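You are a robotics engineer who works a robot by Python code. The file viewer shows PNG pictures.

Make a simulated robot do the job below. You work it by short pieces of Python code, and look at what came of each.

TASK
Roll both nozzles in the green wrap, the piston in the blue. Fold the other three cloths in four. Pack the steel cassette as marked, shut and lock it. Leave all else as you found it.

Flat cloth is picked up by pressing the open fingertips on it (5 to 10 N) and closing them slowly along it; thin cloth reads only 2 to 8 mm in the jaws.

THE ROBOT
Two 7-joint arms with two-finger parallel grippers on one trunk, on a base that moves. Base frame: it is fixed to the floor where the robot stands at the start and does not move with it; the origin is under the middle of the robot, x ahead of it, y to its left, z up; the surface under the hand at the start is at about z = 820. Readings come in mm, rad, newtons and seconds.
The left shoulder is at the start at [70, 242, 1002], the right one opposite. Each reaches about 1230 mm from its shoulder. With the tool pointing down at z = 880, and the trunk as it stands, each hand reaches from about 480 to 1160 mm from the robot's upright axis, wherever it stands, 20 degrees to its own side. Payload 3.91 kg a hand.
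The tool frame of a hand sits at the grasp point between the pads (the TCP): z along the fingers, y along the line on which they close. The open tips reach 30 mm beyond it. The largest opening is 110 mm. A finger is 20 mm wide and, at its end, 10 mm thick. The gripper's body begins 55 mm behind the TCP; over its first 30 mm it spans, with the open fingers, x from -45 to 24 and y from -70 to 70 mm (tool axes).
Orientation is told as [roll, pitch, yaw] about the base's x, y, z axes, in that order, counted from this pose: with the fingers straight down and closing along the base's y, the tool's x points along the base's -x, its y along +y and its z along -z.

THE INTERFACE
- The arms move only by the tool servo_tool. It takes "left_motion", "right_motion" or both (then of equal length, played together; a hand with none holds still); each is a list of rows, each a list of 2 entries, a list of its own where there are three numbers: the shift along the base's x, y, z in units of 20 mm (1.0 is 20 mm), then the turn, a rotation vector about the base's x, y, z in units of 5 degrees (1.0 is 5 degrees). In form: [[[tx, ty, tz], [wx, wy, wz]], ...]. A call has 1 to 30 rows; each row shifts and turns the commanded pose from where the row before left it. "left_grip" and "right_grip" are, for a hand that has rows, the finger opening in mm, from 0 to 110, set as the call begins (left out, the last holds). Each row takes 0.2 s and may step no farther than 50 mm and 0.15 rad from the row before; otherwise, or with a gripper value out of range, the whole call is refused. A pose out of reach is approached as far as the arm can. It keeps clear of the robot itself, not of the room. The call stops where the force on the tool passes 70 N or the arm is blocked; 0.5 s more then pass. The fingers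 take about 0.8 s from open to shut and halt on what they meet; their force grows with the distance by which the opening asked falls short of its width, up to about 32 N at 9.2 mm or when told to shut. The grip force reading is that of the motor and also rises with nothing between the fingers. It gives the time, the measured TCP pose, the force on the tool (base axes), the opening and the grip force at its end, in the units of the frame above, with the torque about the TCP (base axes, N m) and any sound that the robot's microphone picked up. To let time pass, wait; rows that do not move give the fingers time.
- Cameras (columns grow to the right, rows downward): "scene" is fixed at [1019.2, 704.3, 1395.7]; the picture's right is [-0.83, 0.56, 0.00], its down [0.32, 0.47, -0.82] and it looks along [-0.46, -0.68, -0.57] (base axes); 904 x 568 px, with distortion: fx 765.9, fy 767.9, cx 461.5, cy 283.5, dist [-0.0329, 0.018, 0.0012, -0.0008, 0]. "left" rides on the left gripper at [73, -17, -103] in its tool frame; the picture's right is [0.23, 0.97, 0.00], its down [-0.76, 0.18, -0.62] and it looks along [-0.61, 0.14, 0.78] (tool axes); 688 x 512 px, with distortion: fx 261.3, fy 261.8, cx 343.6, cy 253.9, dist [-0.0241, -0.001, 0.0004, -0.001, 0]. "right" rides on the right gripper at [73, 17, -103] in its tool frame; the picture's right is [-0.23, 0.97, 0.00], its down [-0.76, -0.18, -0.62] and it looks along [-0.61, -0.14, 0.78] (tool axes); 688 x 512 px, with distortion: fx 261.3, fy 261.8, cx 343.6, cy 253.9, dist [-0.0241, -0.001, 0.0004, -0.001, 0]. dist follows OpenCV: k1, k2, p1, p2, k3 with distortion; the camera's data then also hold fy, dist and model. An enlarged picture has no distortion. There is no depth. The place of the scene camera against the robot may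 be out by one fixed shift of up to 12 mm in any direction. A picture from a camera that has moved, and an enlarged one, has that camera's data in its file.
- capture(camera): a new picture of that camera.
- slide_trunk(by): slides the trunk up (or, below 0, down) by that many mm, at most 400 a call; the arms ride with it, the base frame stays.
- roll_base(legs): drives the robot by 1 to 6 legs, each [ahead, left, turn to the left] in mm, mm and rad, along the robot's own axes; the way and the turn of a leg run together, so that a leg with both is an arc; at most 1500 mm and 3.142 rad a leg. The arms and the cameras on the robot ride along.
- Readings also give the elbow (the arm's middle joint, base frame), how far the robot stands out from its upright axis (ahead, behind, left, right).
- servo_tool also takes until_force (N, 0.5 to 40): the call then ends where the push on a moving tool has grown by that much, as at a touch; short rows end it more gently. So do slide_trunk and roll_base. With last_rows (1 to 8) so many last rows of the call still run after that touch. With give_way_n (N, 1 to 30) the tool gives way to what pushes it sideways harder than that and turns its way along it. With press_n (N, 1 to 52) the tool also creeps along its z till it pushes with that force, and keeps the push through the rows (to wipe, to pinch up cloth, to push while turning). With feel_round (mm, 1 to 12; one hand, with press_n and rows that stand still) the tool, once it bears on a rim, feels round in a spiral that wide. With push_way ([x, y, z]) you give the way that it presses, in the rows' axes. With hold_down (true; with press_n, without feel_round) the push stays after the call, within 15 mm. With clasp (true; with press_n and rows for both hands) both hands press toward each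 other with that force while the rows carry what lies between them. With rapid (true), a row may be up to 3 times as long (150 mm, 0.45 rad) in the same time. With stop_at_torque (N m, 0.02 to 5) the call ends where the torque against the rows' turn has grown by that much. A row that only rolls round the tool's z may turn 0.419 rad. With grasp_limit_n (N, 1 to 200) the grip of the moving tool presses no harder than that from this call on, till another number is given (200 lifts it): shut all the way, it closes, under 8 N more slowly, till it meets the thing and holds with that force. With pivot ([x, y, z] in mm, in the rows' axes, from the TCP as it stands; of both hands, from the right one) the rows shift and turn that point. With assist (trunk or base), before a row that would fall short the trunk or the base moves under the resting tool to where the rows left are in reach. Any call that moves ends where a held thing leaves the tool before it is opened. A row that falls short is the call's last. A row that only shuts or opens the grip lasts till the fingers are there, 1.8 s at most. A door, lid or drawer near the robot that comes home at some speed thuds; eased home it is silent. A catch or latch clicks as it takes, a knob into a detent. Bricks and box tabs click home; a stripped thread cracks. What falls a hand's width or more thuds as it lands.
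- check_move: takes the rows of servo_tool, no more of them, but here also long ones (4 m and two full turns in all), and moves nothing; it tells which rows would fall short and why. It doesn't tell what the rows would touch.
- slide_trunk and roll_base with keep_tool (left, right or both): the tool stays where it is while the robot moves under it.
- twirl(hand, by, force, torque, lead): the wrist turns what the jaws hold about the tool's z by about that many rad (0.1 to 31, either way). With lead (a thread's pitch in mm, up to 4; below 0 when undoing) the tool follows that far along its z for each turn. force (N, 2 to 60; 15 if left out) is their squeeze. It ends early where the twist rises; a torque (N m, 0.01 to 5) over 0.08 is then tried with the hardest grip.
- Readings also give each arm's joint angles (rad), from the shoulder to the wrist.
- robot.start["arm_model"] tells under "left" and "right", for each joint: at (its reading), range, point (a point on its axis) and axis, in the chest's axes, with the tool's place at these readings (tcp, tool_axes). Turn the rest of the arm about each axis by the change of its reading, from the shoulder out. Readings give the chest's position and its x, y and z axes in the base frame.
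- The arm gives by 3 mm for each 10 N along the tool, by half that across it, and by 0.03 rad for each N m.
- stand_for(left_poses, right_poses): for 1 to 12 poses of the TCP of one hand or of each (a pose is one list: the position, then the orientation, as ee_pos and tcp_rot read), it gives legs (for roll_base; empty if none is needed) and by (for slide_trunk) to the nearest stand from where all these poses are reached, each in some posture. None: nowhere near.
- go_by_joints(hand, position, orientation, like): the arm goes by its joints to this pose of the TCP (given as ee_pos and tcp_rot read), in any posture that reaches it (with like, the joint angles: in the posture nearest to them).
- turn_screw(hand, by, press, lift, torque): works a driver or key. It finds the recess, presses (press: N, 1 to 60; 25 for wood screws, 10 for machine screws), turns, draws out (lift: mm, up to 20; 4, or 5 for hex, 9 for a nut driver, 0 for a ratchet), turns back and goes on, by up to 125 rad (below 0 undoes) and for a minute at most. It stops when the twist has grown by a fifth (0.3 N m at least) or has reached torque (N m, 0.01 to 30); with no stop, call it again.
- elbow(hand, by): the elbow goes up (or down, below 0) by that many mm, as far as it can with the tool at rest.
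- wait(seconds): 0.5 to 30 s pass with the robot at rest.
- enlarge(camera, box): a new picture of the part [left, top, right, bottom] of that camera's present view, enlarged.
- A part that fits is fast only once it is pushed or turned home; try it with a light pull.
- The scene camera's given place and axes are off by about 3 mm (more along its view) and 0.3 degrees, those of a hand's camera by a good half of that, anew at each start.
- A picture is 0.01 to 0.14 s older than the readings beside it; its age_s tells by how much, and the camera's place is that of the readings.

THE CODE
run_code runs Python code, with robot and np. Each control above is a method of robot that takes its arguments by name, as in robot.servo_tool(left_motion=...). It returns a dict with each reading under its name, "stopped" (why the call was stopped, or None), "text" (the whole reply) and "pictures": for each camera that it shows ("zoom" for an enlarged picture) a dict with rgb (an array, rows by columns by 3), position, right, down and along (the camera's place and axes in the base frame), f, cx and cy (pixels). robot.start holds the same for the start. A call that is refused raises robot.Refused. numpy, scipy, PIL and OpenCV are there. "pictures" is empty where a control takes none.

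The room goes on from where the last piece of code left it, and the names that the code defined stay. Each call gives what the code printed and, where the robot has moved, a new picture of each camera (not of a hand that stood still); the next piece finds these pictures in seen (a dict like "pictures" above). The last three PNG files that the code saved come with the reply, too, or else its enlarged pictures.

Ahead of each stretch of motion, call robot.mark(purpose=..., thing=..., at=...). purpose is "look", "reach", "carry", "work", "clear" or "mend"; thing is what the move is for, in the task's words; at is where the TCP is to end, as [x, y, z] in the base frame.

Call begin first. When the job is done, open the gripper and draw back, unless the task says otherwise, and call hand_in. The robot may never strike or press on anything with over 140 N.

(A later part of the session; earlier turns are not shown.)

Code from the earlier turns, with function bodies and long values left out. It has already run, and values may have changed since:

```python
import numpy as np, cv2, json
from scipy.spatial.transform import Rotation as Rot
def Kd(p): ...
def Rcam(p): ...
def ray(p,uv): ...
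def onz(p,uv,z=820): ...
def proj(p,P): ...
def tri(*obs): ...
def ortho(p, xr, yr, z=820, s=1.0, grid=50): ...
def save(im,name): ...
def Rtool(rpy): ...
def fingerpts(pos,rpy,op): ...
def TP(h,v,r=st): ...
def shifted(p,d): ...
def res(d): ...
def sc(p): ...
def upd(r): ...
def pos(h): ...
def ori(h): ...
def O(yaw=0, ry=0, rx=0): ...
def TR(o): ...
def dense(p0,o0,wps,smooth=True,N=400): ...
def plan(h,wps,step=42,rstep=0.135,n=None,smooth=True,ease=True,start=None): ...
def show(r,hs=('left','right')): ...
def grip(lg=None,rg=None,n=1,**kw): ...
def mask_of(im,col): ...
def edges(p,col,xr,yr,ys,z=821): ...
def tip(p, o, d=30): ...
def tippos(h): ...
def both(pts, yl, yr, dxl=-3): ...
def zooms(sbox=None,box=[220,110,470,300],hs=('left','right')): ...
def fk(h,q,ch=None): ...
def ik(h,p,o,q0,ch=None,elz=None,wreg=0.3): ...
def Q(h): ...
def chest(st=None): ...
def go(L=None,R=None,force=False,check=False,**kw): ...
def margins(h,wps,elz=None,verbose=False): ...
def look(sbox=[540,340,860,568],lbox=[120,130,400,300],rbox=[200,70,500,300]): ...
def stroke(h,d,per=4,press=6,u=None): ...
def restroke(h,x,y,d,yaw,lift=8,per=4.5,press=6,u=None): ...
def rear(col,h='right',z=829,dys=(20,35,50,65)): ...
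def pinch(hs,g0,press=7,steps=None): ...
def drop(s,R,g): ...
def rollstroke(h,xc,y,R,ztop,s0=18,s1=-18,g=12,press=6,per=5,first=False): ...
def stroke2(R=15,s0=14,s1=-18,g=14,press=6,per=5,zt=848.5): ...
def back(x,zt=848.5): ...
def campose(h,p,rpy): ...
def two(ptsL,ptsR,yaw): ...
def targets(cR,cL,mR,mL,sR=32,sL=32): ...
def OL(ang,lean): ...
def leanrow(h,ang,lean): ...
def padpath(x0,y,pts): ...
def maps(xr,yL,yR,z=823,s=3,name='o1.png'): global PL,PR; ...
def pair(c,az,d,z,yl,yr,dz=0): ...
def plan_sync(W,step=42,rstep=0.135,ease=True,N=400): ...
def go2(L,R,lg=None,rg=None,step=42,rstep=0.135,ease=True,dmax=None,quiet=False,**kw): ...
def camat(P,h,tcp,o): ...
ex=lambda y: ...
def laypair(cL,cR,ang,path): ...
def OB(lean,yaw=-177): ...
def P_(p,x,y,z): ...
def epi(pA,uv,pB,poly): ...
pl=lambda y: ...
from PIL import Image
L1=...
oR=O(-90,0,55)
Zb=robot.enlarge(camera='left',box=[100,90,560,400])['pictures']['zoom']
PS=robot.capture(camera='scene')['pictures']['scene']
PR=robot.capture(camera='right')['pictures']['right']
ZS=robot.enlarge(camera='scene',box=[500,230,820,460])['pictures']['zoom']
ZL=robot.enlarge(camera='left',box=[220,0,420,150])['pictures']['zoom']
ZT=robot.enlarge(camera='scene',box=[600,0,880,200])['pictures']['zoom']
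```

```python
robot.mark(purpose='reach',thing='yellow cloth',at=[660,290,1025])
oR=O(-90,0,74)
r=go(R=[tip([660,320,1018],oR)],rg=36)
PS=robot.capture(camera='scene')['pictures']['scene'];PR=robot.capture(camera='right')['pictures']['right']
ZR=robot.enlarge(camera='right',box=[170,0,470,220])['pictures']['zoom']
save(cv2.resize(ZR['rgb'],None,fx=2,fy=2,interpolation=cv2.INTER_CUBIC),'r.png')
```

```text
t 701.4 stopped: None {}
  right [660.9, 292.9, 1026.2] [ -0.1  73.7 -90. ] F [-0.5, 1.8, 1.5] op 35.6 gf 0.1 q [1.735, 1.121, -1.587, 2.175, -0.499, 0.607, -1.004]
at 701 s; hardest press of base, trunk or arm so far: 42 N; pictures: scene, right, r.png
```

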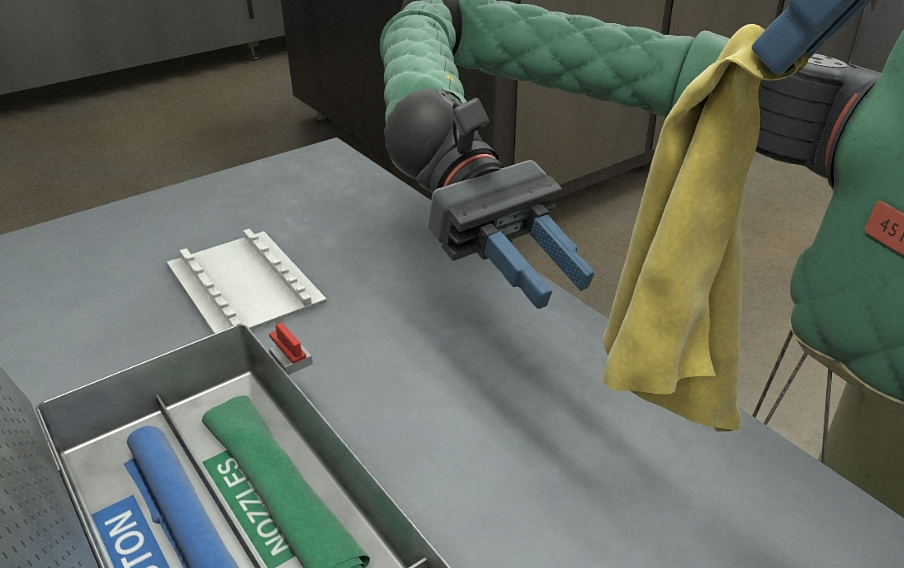

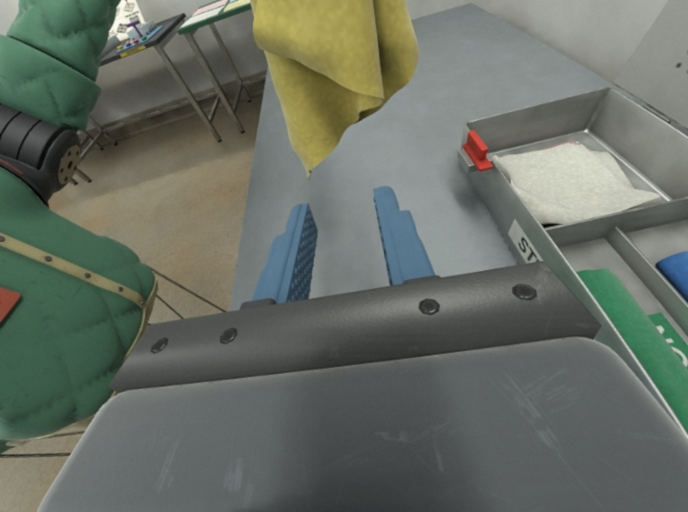

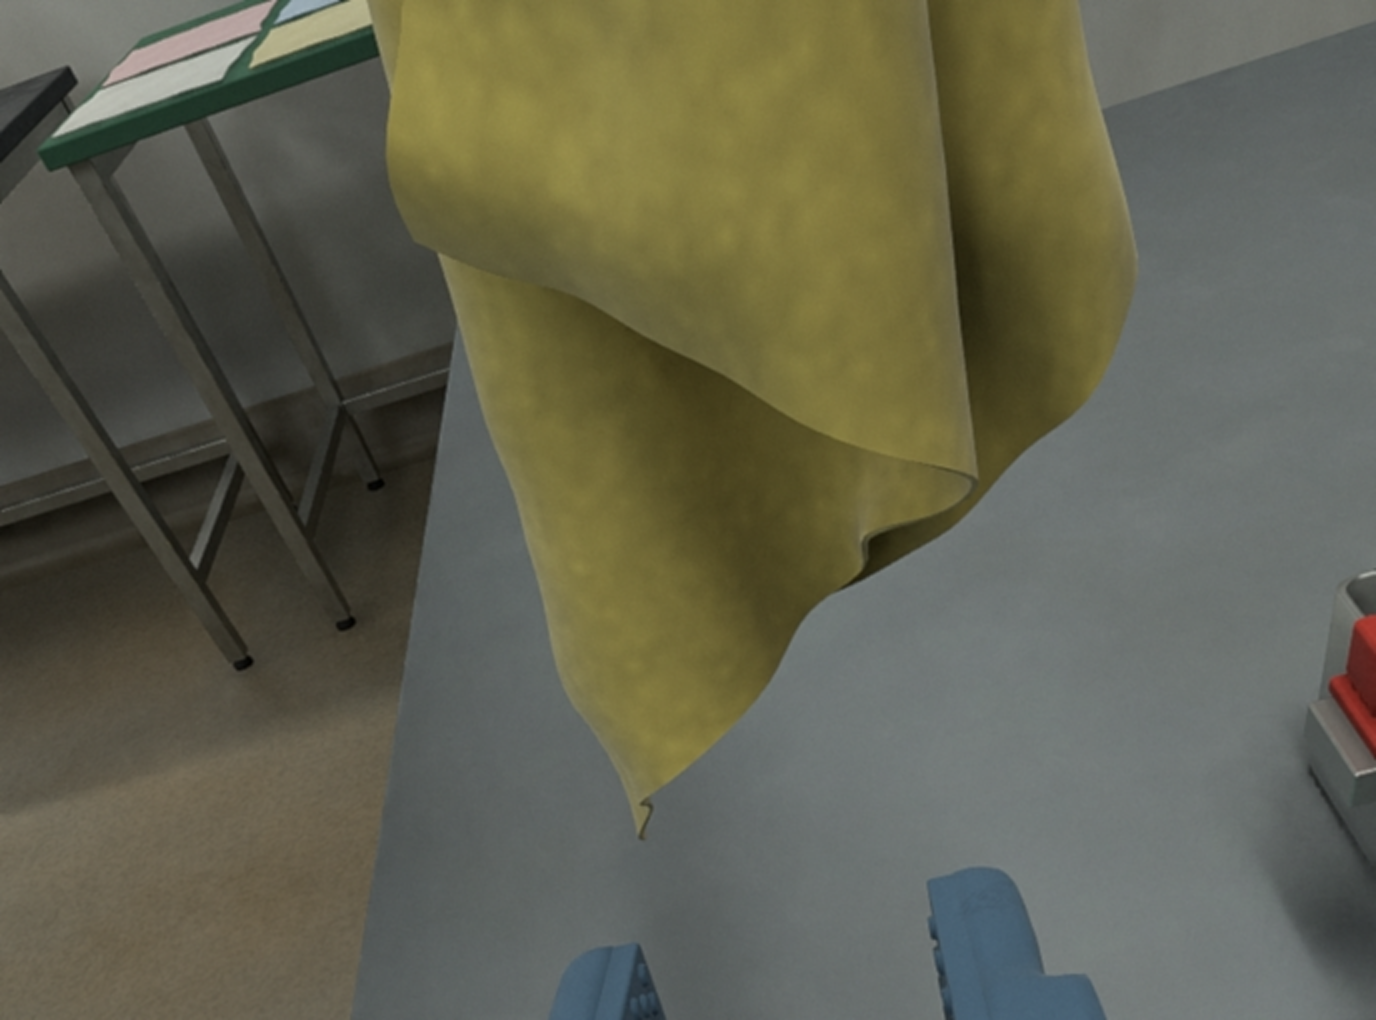

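```python
robot.mark(purpose='mend',thing='yellow cloth',at=[660,480,1250])
oA=O(-5,-15,-24)
r=go(L=[tip([668,470,1222],oA)],rstep=0.1,step=20)
r=upd(robot.wait(seconds=2.0))
def look2(bs=[480,230,820,480],br=[170,0,470,220]):
    global PS,PR,ZS,ZR
    ZS=robot.enlarge(camera='scene',box=bs)['pictures']['zoom'];ZR=robot.enlarge(camera='right',box=br)['pictures']['zoom']
    save(ZS['rgb'],'zs.png');save(cv2.resize(ZR['rgb'],None,fx=2,fy=2,interpolation=cv2.INTER_CUBIC),'r.png')
look2()
```

```text
t 705.1 stopped: None {}
  left [660.4, 482.5, 1248.1] [-23.4 -15.7   1.3] F [0.1, 0.1, -0.1] op 4.8 gf 4.2 q [2.459, 0.756, -1.805, 1.93, 2.218, -1.234, 1.115]
at 707 s; hardest press of base, trunk or arm so far: 42 N; pictures: scene, left, zs.png, r.png
```

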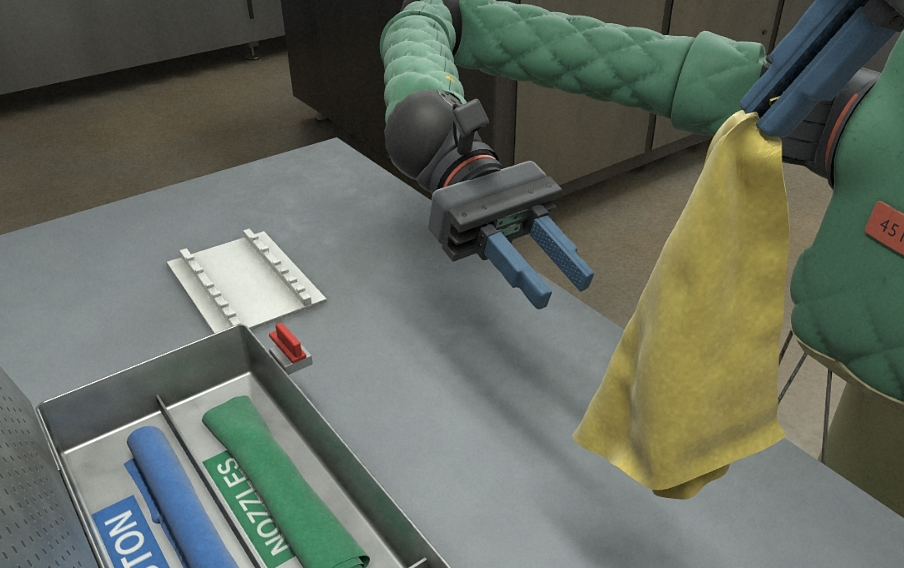

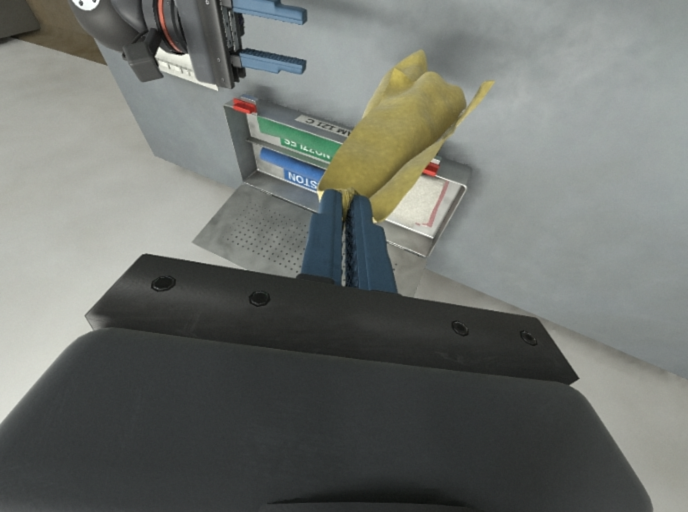

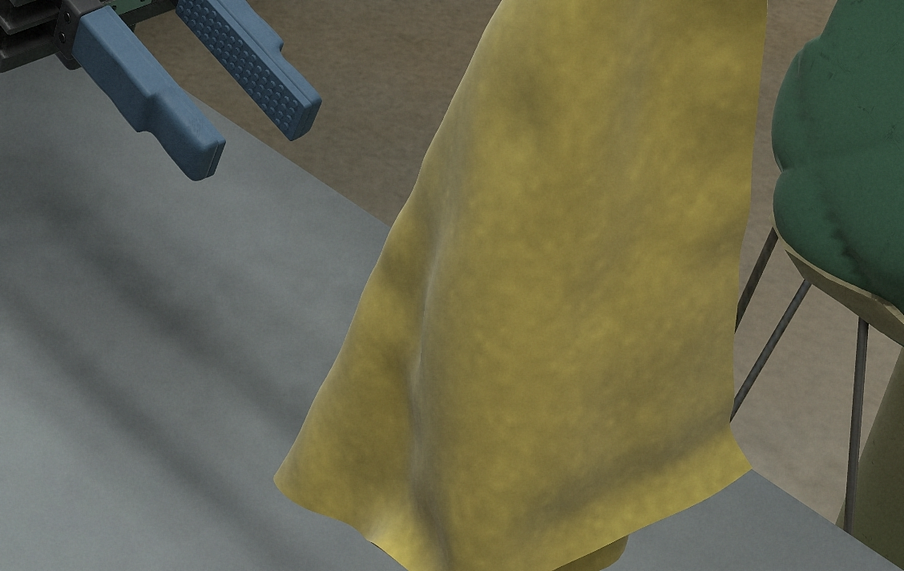

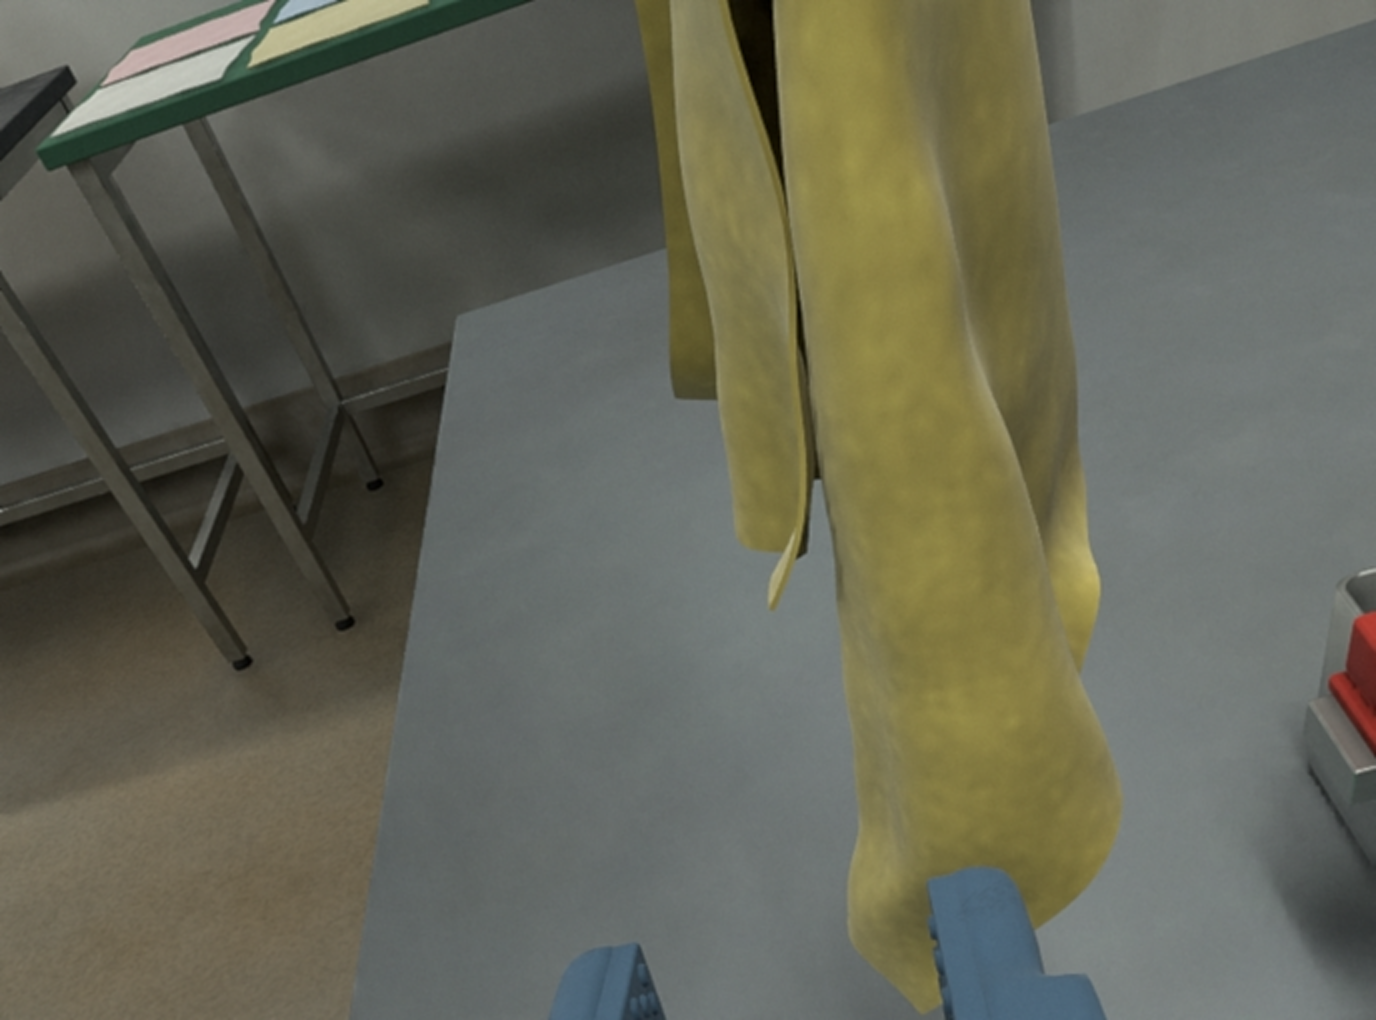

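```python
ims=[]
for i in range(3):
    z=robot.enlarge(camera='right',box=[280,60,400,180])['pictures']['zoom'];ims.append(z)
ZL=robot.enlarge(camera='left',box=[350,20,510,140])['pictures']['zoom']
print(ims[0]['rgb'].shape)
save(np.hstack([z['rgb'][:,100:590] for z in ims]),'r.png');save(cv2.resize(ZL['rgb'],None,fx=2,fy=2,interpolation=cv2.INTER_CUBIC),'zl.png')
```

```text
(510, 688, 3)
at 708 s; hardest press of base, trunk or arm so far: 42 N; pictures: r.png, zl.png
```

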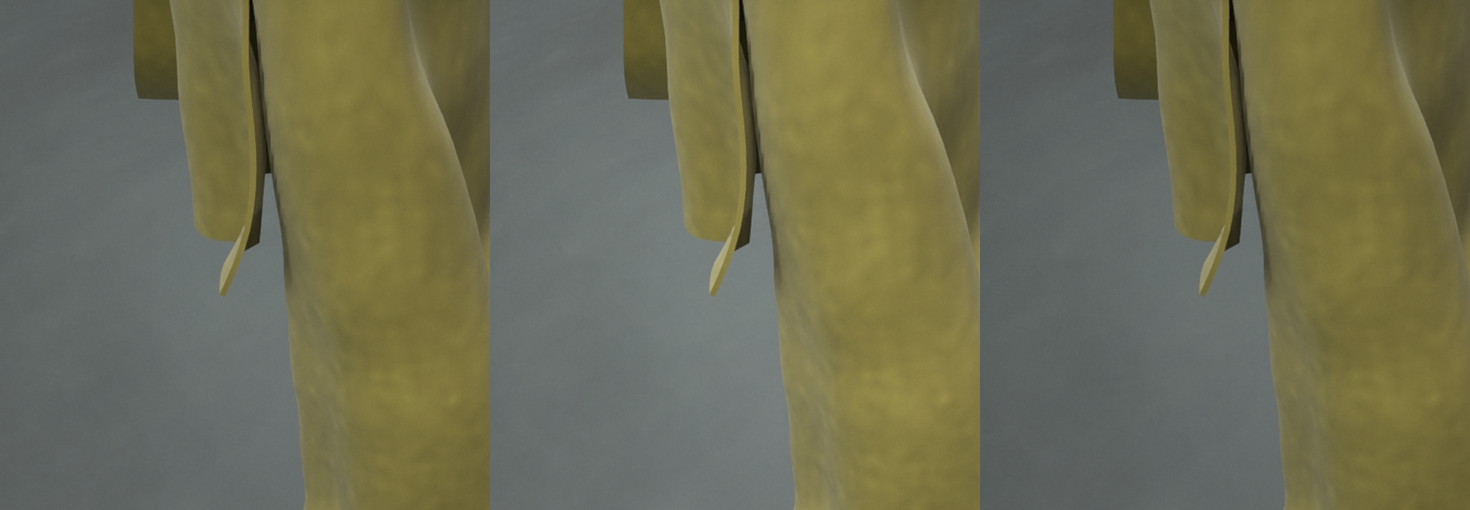

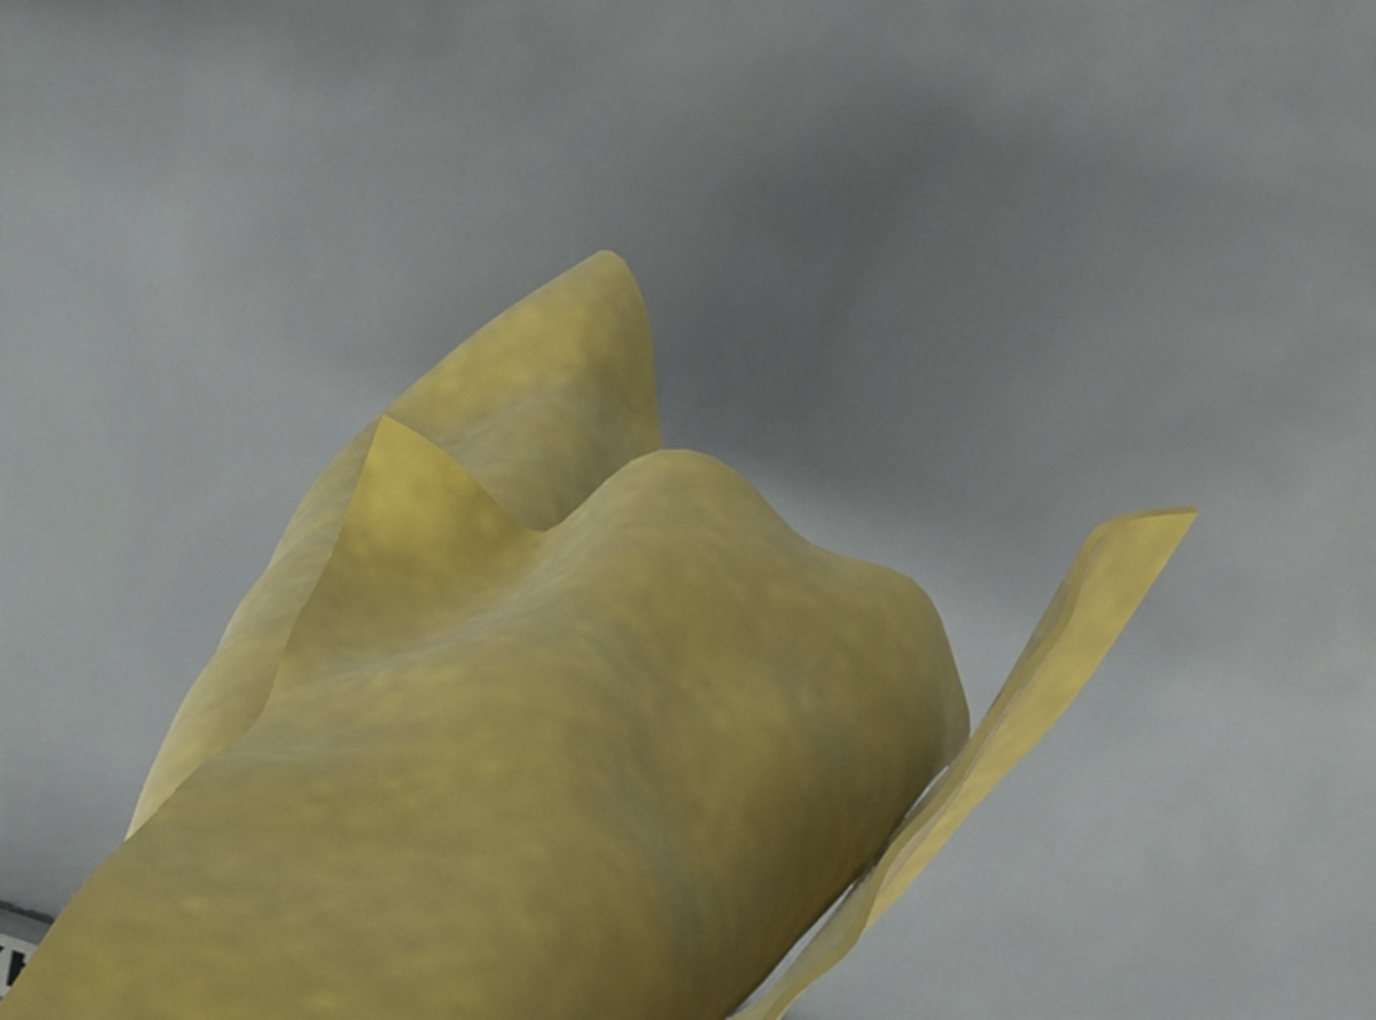

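```python
z=ims[0]
Bc,e=tri((z,(322,295)),(ZL,(384/2,413/2)));print('B',Bc,e,np.linalg.norm(Bc-tippos('left')))
polyE=[(384/2,413/2),(340/2,535/2),(290/2,640/2),(265/2,705/2),(240/2,740/2)]
for uv in[(335,265),(345,228),(351,170),(349,80)]: print('edge',epi(z,uv,ZL,polyE))
print('D',tri((ZL,(1197/2,510/2)),(sc(ZS),(752,468))))
print('valley',epi(ZL,(545/2,530/2),z,[(360,243),(345,250),(330,243),(297,235)]))
print('bulge',epi(ZL,(680/2,450/2),z,[(360,243),(345,250),(330,243),(297,235)]))
PSx=robot.capture(camera='scene')['pictures']['scene']
print('Cpt',tri((ZR,(925/2,1012/2)),(ZL,(607/2,250/2))))
print('fold',epi(sc(ZS),(275,480),ZR,[(560,350),(561,400),(545,440),(515,465),(462,506),(425,465),(425,430)]))
print(z['position'])
for uv in[(384,260),(388,330),(395,420),(372,172)]:
    o_,v_=ray(z,uv);print([ (o_+v_*(yy-o_[1])/v_[1]).round() for yy in(400,420,440,460)])
```

```text
B [ 657.6091103   425.98830558 1009.34570608] [1.0601779184241793, 1.0601779184241948] 217.35019804042727
edge (array([ 662.6,  426.2, 1014.8]), 0.0, array([180., 240.]))
edge (array([ 666.1,  427.1, 1020.9]), 0.0, array([172., 263.]))
edge (array([ 669.5,  428. , 1030.3]), 0.0, array([160., 289.]))
edge (array([ 672.4,  429.8, 1044.1]), 0.0, array([144., 322.]))
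D (array([ 641.18371413,  522.73330982, 1009.29835247]), [0.8223250761050784, 0.8223250761051145])
valley (array([ 664.4,  450. , 1005.3]), 0.0, array([348., 249.]))
bulge (array([ 652.6,  463.4, 1004.2]), 0.6, array([297., 235.]))
Cpt (array([668.62090183, 426.64316538, 887.43252496]), [6.987026961255752, 6.987026961255657])
fold (array([716.2, 404.1, 945.8]), 0.7, array([545., 439.]))
[ 678.1  213.6 1124.4]
[array([ 673.,  400., 1027.]), array([ 672.,  420., 1017.]), array([ 672.,  440., 1006.]), array([671., 460., 996.])]
[array([ 671.,  400., 1014.]), array([ 670.,  420., 1003.]), array([670., 440., 991.]), array([669., 460., 979.])]
[array([669., 400., 996.]), array([668., 420., 982.]), array([667., 440., 968.]), array([666., 460., 954.])]
[array([ 674.,  400., 1042.]), array([ 673.,  420., 1033.]), array([ 673.,  440., 1024.]), array([ 672.,  460., 1015.])]
at 708 s; hardest press of base, trunk or arm so far: 42 N; pictures: none, as the robot has not moved
```

```python
robot.mark(purpose='reach',thing='yellow cloth',at=[654,417,1021])
oR=O(-90,0,76)
r=go(R=[tip([654,385,1012],oR),tip([653.5,415,1006],oR),tip([653.5,440,1003],oR)],rg=26,step=16)
print(tippos('right'))
ZR=robot.enlarge(camera='right',box=[250,110,450,260])['pictures']['zoom']
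ZL=robot.enlarge(camera='left',box=[330,10,510,145])['pictures']['zoom']
save(ZR['rgb'],'r.png');save(ZL['rgb'],'zl.png')
```

```text
t 710.5 stopped: None {}
  right [653.1, 411.2, 1011.0] [ -0.6  76.2 -90.4] F [-0.1, 1.8, 1.5] op 25.5 gf 0.0 q [1.752, 0.915, -1.651, 2.192, -0.562, 0.365, -0.925]
[ 653.00987554  440.33439978 1003.84607611]
at 711 s; hardest press of base, trunk or arm so far: 42 N; pictures: scene, right, r.png, zl.png
```

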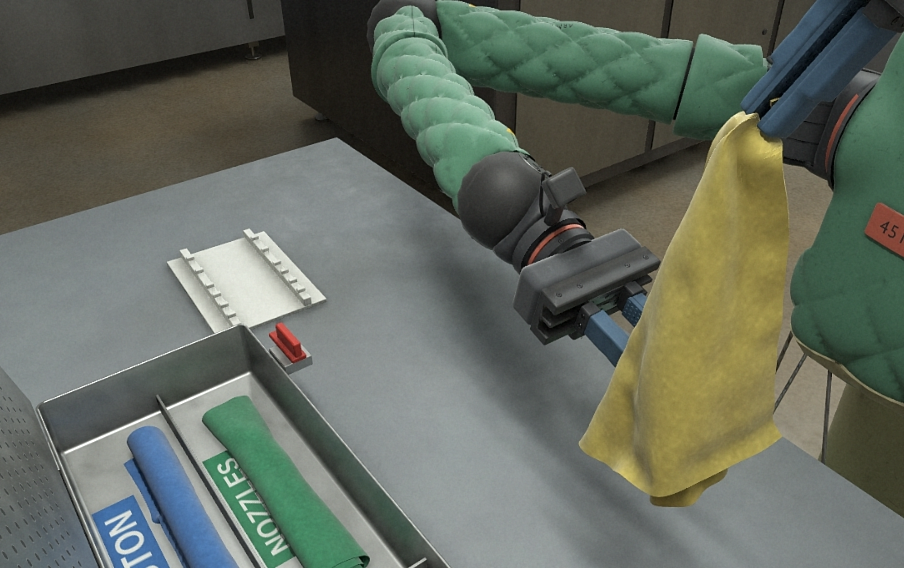

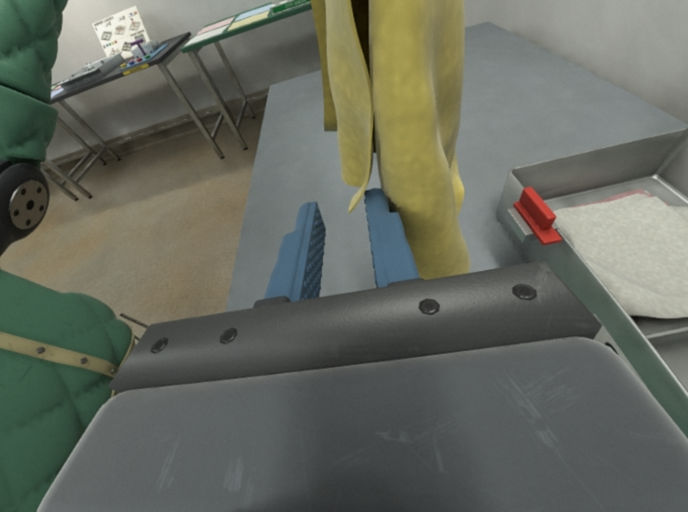

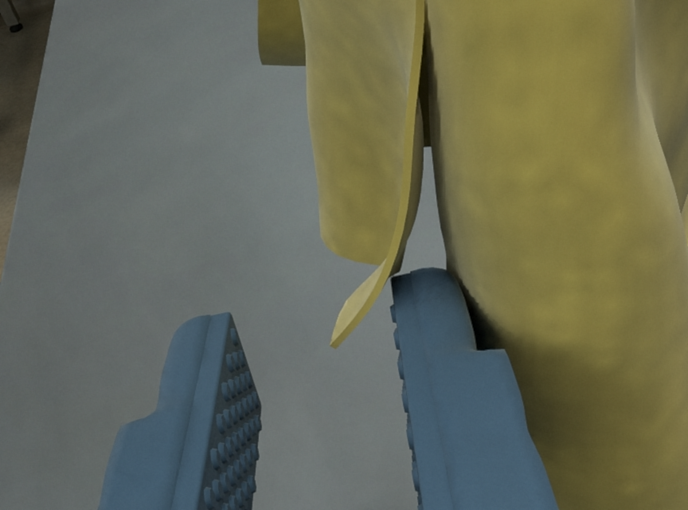

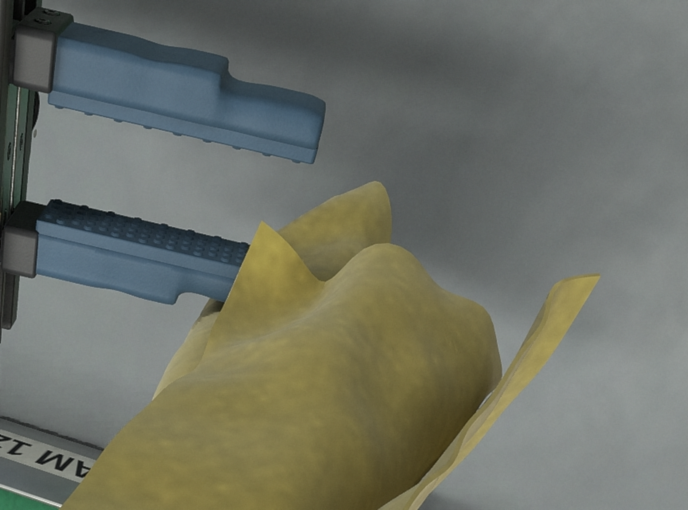

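```python
print(tri((ZR,(334,347)),(ZL,(262,221))))
r=go(R=[tip([657,447,1013],oR)],step=6,quiet=True)
r=grip(rg=0,n=3)
print(tippos('right'),np.linalg.norm(tippos('right')-tippos('left')))
ZR=robot.enlarge(camera='right',box=[250,110,450,260])['pictures']['zoom']
ZL=robot.enlarge(camera='left',box=[330,10,510,145])['pictures']['zoom']
save(ZR['rgb'],'r.png');save(ZL['rgb'],'zl.png')
```

```text
(array([ 655.75152974,  432.00696534, 1010.23081166]), [0.7712135504384549, 0.7712135504383734])
t 713.3 stopped: None {}
  right [656.2, 416.9, 1020.3] [  0.8  75.9 -89.5] F [-0.5, 2.1, 1.8] op 0.0 gf 24.5 q [1.78, 0.901, -1.662, 2.185, -0.572, 0.356, -0.899]
[ 656.36404012  445.99803297 1013.00085155] 210.47561789401396
at 714 s; hardest press of base, trunk or arm so far: 42 N; pictures: scene, right, r.png, zl.png
```

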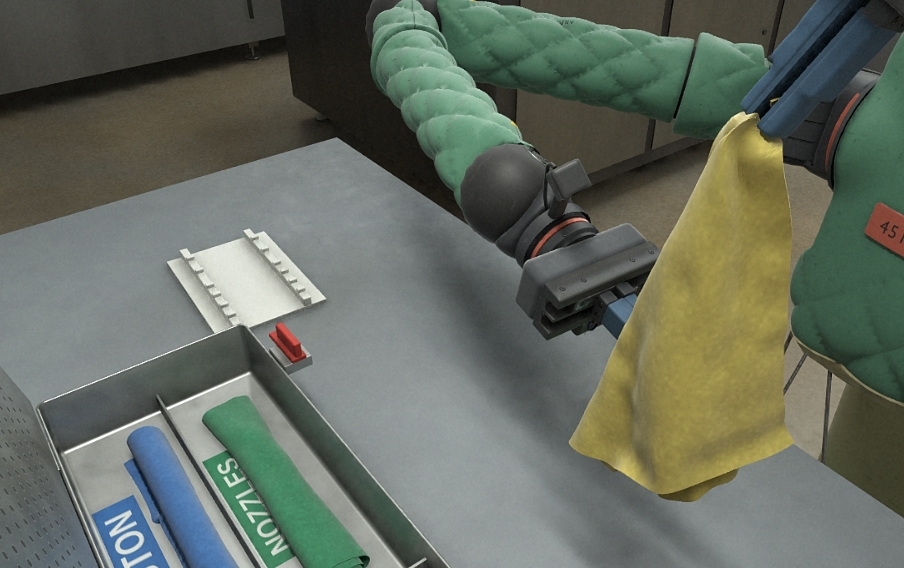

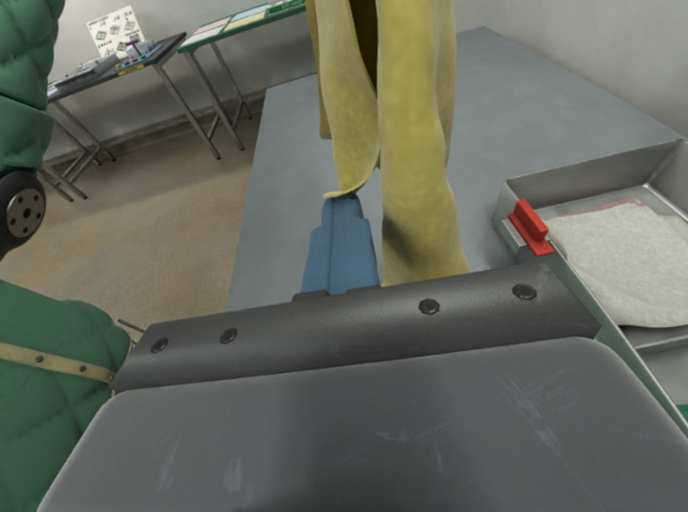

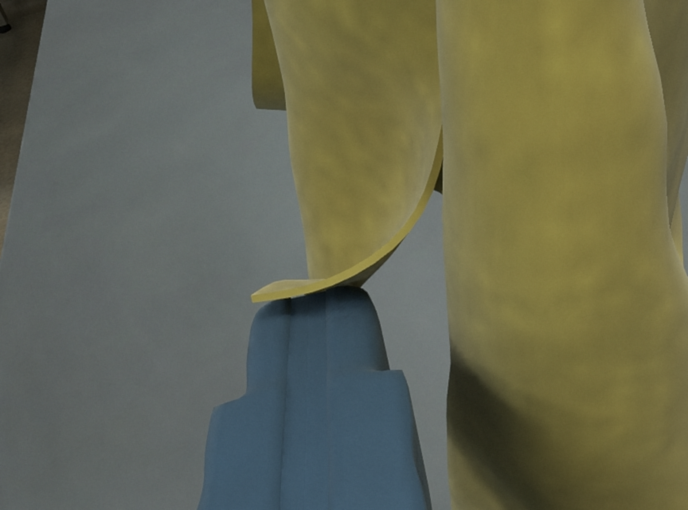

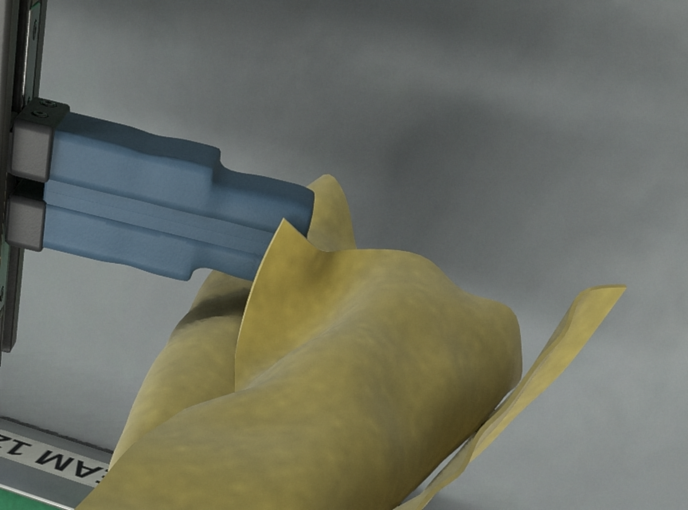

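```python
robot.mark(purpose='mend',thing='yellow cloth',at=[655,390,1020])
oR2=Rot.from_euler('y',30,degrees=True)*O(-90,0,78)
r=go(R=[tip([655,436,1006],oR),tip([654,415,1014],oR2)],rg=28,step=10,rstep=0.1)
r=upd(robot.wait(seconds=1.0))
ZR=robot.enlarge(camera='right',box=[250,90,450,240])['pictures']['zoom']
ZL=robot.enlarge(camera='left',box=[330,10,510,145])['pictures']['zoom']
save(ZR['rgb'],'r.png');save(ZL['rgb'],'zl.png')
```

```text
t 716.0 stopped: None {}
  right [657.8, 386.0, 1019.1] [ -70.4   58.  -157.1] F [-0.6, 2.2, 2.4] op 28.0 gf 0.0 q [1.705, 0.948, -1.618, 2.147, -0.302, 0.499, -0.688]
at 717 s; hardest press of base, trunk or arm so far: 42 N; pictures: scene, right, r.png, zl.png
```

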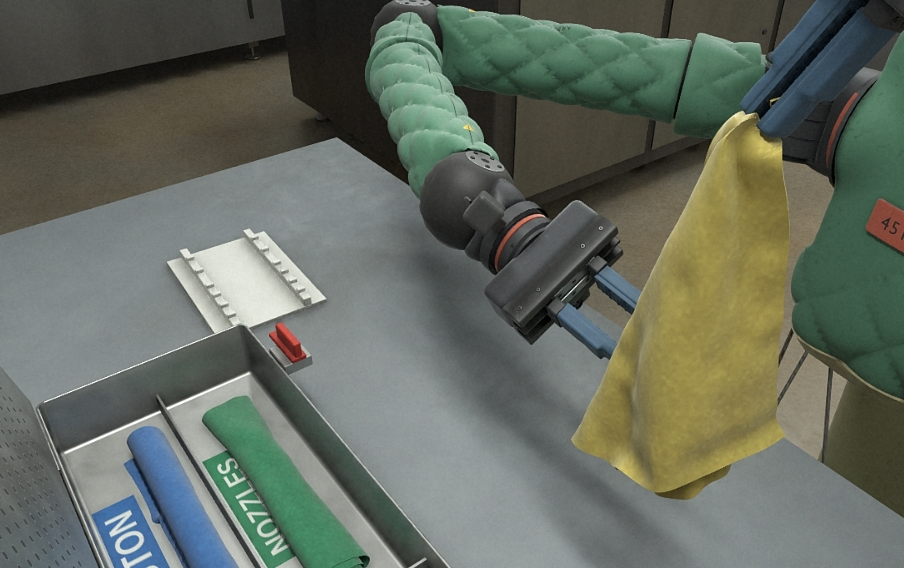

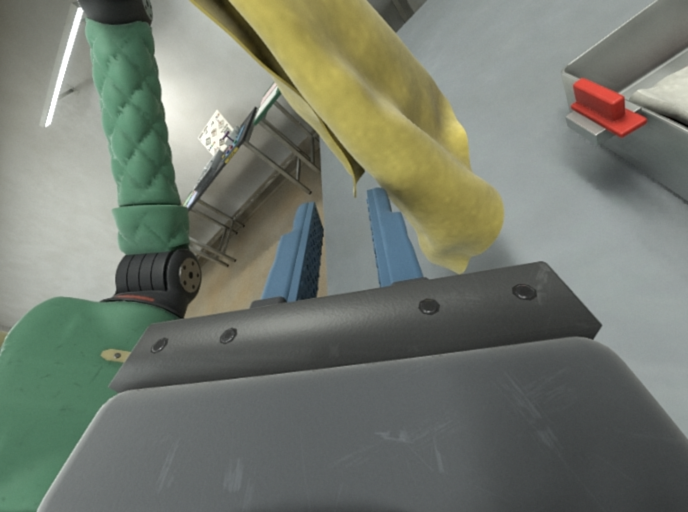

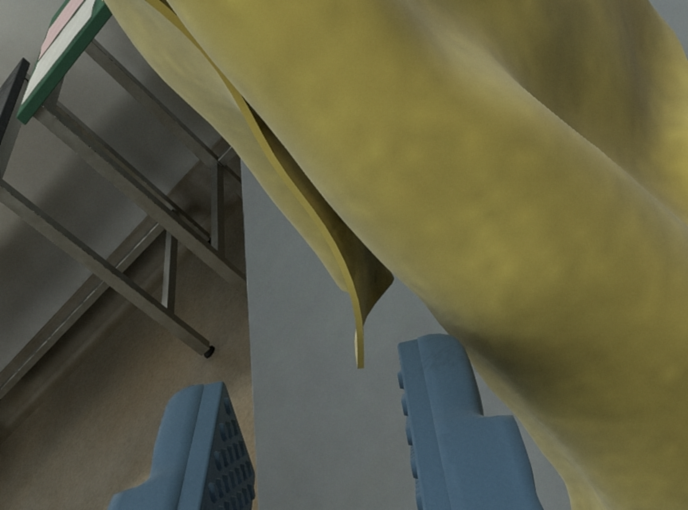

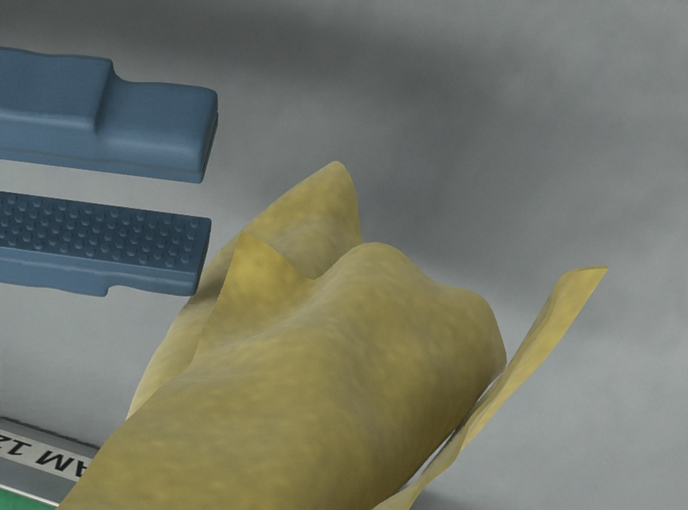

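```python
Bc,e=tri((ZR,(361,367)),(ZL,(244,228)));print(Bc,e)
Rt=TR(ori('right'));tp=tippos('right')
loc=lambda X:(Rt.T@(np.array(X)-tp)).round(1)
print(Rt.round(2),tp,loc(Bc))
polyE=[(244,228),(228,275),(205,330),(192,368)]
for uv in[(360,325),(355,290),(340,250),(315,210)]:
    X=epi(ZR,uv,ZL,polyE);print('edge',X,loc(X[0]))
X=tri((ZR,(393,280)),(ZL,(318,279)));print('valley',X,loc(X[0]))
```

```text
[ 659.55922457  427.05855667 1008.50066893] [1.1140430554288787, 1.1140430554288823]
[[ 0.49  0.87 -0.1 ]
 [ 0.2   0.    0.98]
 [ 0.85 -0.5  -0.18]] [ 654.70395036  415.36822984 1013.71591513] [ 0.3  6.8 11.9]
edge (array([ 666.4,  427.4, 1015.8]), 0.0, array([231., 266.])) [ 9.9  9.1 10.2]
edge (array([ 670.1,  427.9, 1021.4]), 0.0, array([223., 287.])) [16.6  9.5  9.3]
edge (array([ 672.9,  428.7, 1028.3]), 0.0, array([215., 306.])) [24.   8.5  8.6]
edge (array([ 674.3,  429.9, 1035.6]), 0.0, array([209., 320.])) [31.1  6.1  8.3]
valley (array([ 667.01558009,  451.85950466, 1004.4329656 ]), [0.9613016883565215, 0.9613016883564311]) [ 5.6 15.4 36.1]
at 717 s; hardest press of base, trunk or arm so far: 42 N; pictures: none, as the robot has not moved
```

```python
w=lambda d:tip(tp+Rt@np.array(d,float),oR2)
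r=go(R=[w([3,3,10]),w([6,8,32])],step=8)
ZR=robot.enlarge(camera='right',box=[250,120,450,270])['pictures']['zoom']
ZL=robot.enlarge(camera='left',box=[330,10,510,145])['pictures']['zoom']
save(ZR['rgb'],'r.png');save(ZL['rgb'],'zl.png')
```

```text
t 718.5 stopped: None {}
  right [664.3, 418.8, 1014.3] [ -70.1   57.7 -156.9] F [-0.9, 1.6, 2.0] op 28.0 gf 0.0 q [1.705, 0.881, -1.628, 2.126, -0.319, 0.457, -0.667]
at 719 s; hardest press of base, trunk or arm so far: 42 N; pictures: scene, right, r.png, zl.png
```

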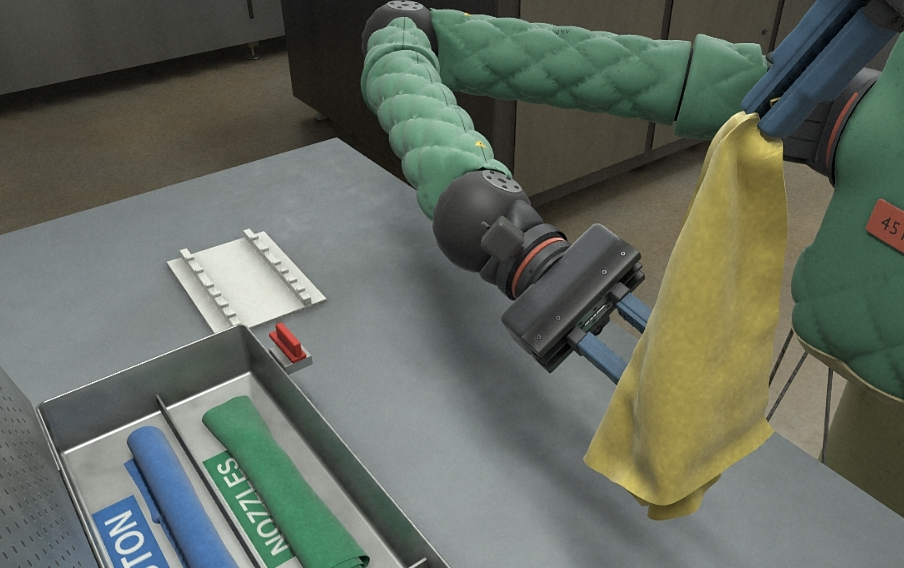

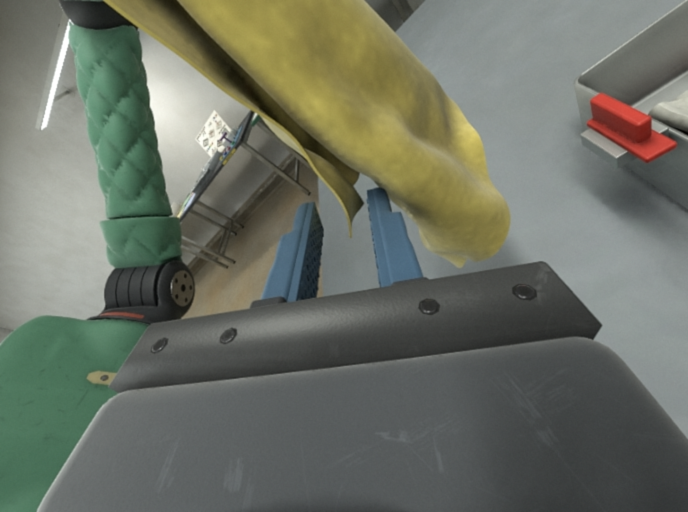

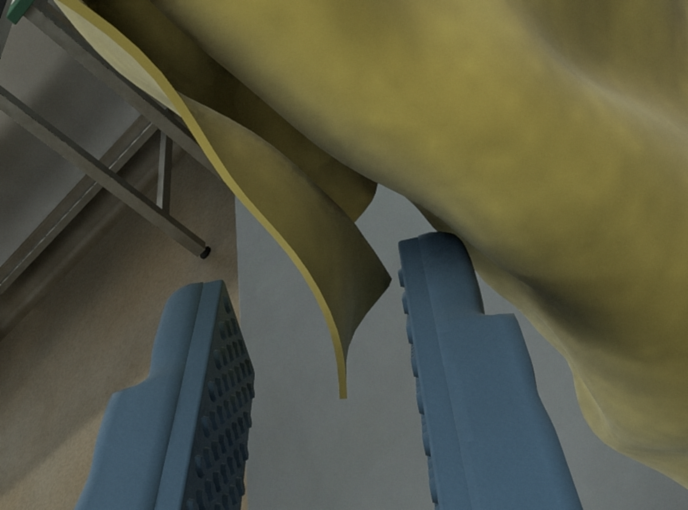

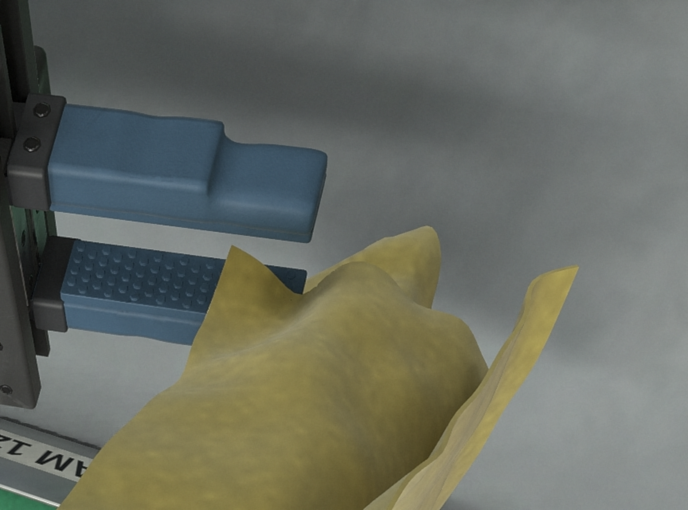

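```python
r=grip(rg=0,n=3)
print(np.linalg.norm(tippos('right')-tippos('left')))
ZR=robot.enlarge(camera='right',box=[250,120,450,270])['pictures']['zoom'];save(ZR['rgb'],'r0.png')
assert r['right_opening']>0.2 or r['right_finger_force']<20, 'empty?'
robot.mark(purpose='work',thing='yellow cloth',at=[620,466,1150])
Lw=[tip([655,520,1192],O(-35,-10,-18)),tip([635,560,1145],O(-68,-5,-12)),tip([620,570,1120],O(-90,0,-8))]
Rw=[tip([648,412,1027],Rot.from_euler('y',18,degrees=True)*O(-90,0,56)),tip([632,374,1076],Rot.from_euler('y',6,degrees=True)*O(-90,0,28)),tip([620,364,1120],O(-90,0,8))]
r=go2(Lw,Rw,step=24,rstep=0.11)
r=upd(robot.wait(seconds=1.5))
```

```text
t 720.1 stopped: None {}
  right [664.1, 418.1, 1015.0] [ -70.1   57.7 -157. ] F [-0.7, 1.8, 1.9] op 2.0 gf 32.1 q [1.705, 0.883, -1.627, 2.126, -0.319, 0.457, -0.667]
213.42222923170428
every row is in reach {'left': ((0.17, 6), 0.0, 1125), 'right': ((0.0, 6), 0.0, 1054)}
Traceback (most recent call last):
  File "code199", line 8, in <module>
    r=go2(Lw,Rw,step=24,rstep=0.11)
  File "code78", line 33, in go2
    print(c['text'],M);raise RuntimeError('gate')
                       ^^^^^^^^^^^^^^^^^^^^^^^^^^
RuntimeError: gate
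at 720 s; hardest press of base, trunk or arm so far: 42 N; pictures: scene, right, r0.png
```

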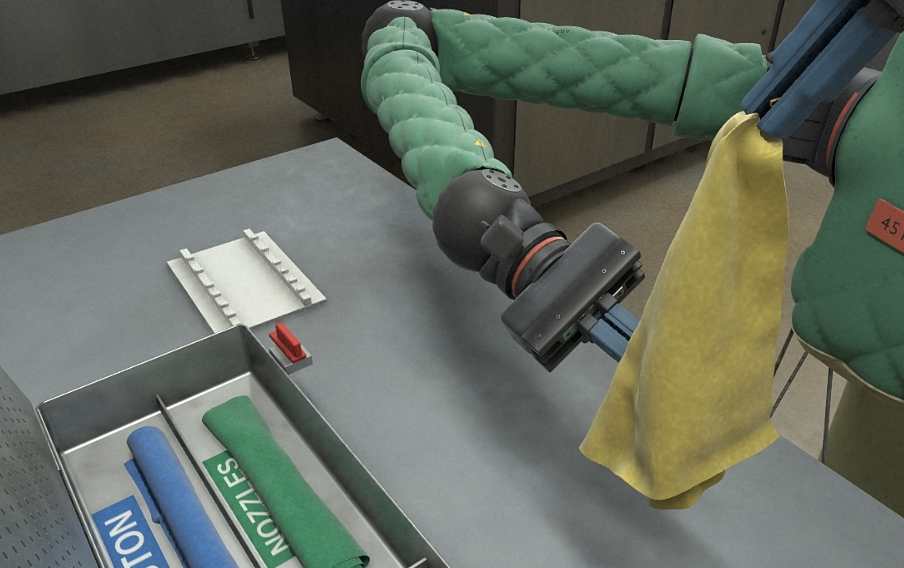

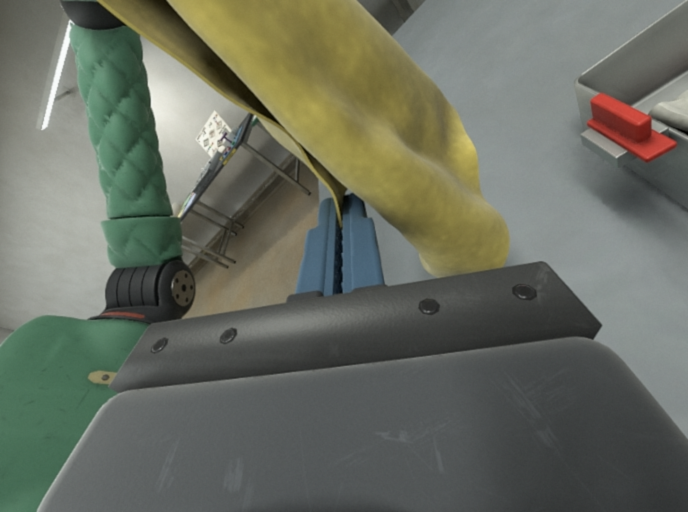

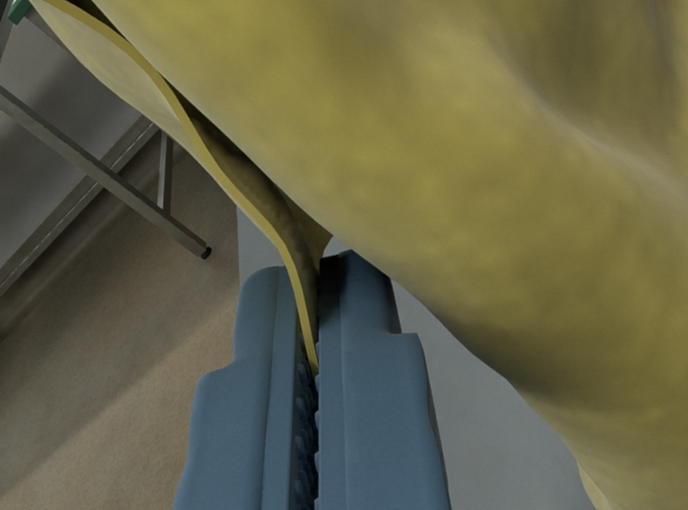

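```python
Lw=[tip([657,520,1190],O(-35,-14,-20)),tip([645,560,1138],O(-68,-13,-15)),tip([635,570,1105],O(-90,-12,-12))]
Rw=[tip([652,412,1024],Rot.from_euler('y',12,degrees=True)*O(-90,0,58)),tip([642,374,1066],O(-90,-4,36)),tip([635,364,1105],O(-90,-12,18))]
print(margins('left',Lw),margins('right',Rw))
r=go2(Lw,Rw,lg=0,rg=0,step=24,rstep=0.11,grasp_limit_n=200)
r=upd(robot.wait(seconds=1.5))
```

```text
((0.3, 6), 0.0, 1125) ((0.24, 6), 0.0, 1054)
t 725.5 stopped: None {}
  left [627.9, 575.2, 1133.7] [ 12.1 -12.2 -90. ] F [-0.1, -0.1, -0.8] op 4.8 gf 4.6 q [2.265, 0.932, -1.696, 2.129, 2.023, -1.447, -0.346]
  right [629.3, 356.7, 1132.6] [ 11.9  17.9 -90. ] F [-0.4, 0.6, 0.1] op 2.0 gf 32.3 q [2.536, 0.693, -2.021, 2.107, -0.948, 1.077, -0.302]
at 727 s; hardest press of base, trunk or arm so far: 42 N; pictures: scene, right, left
```

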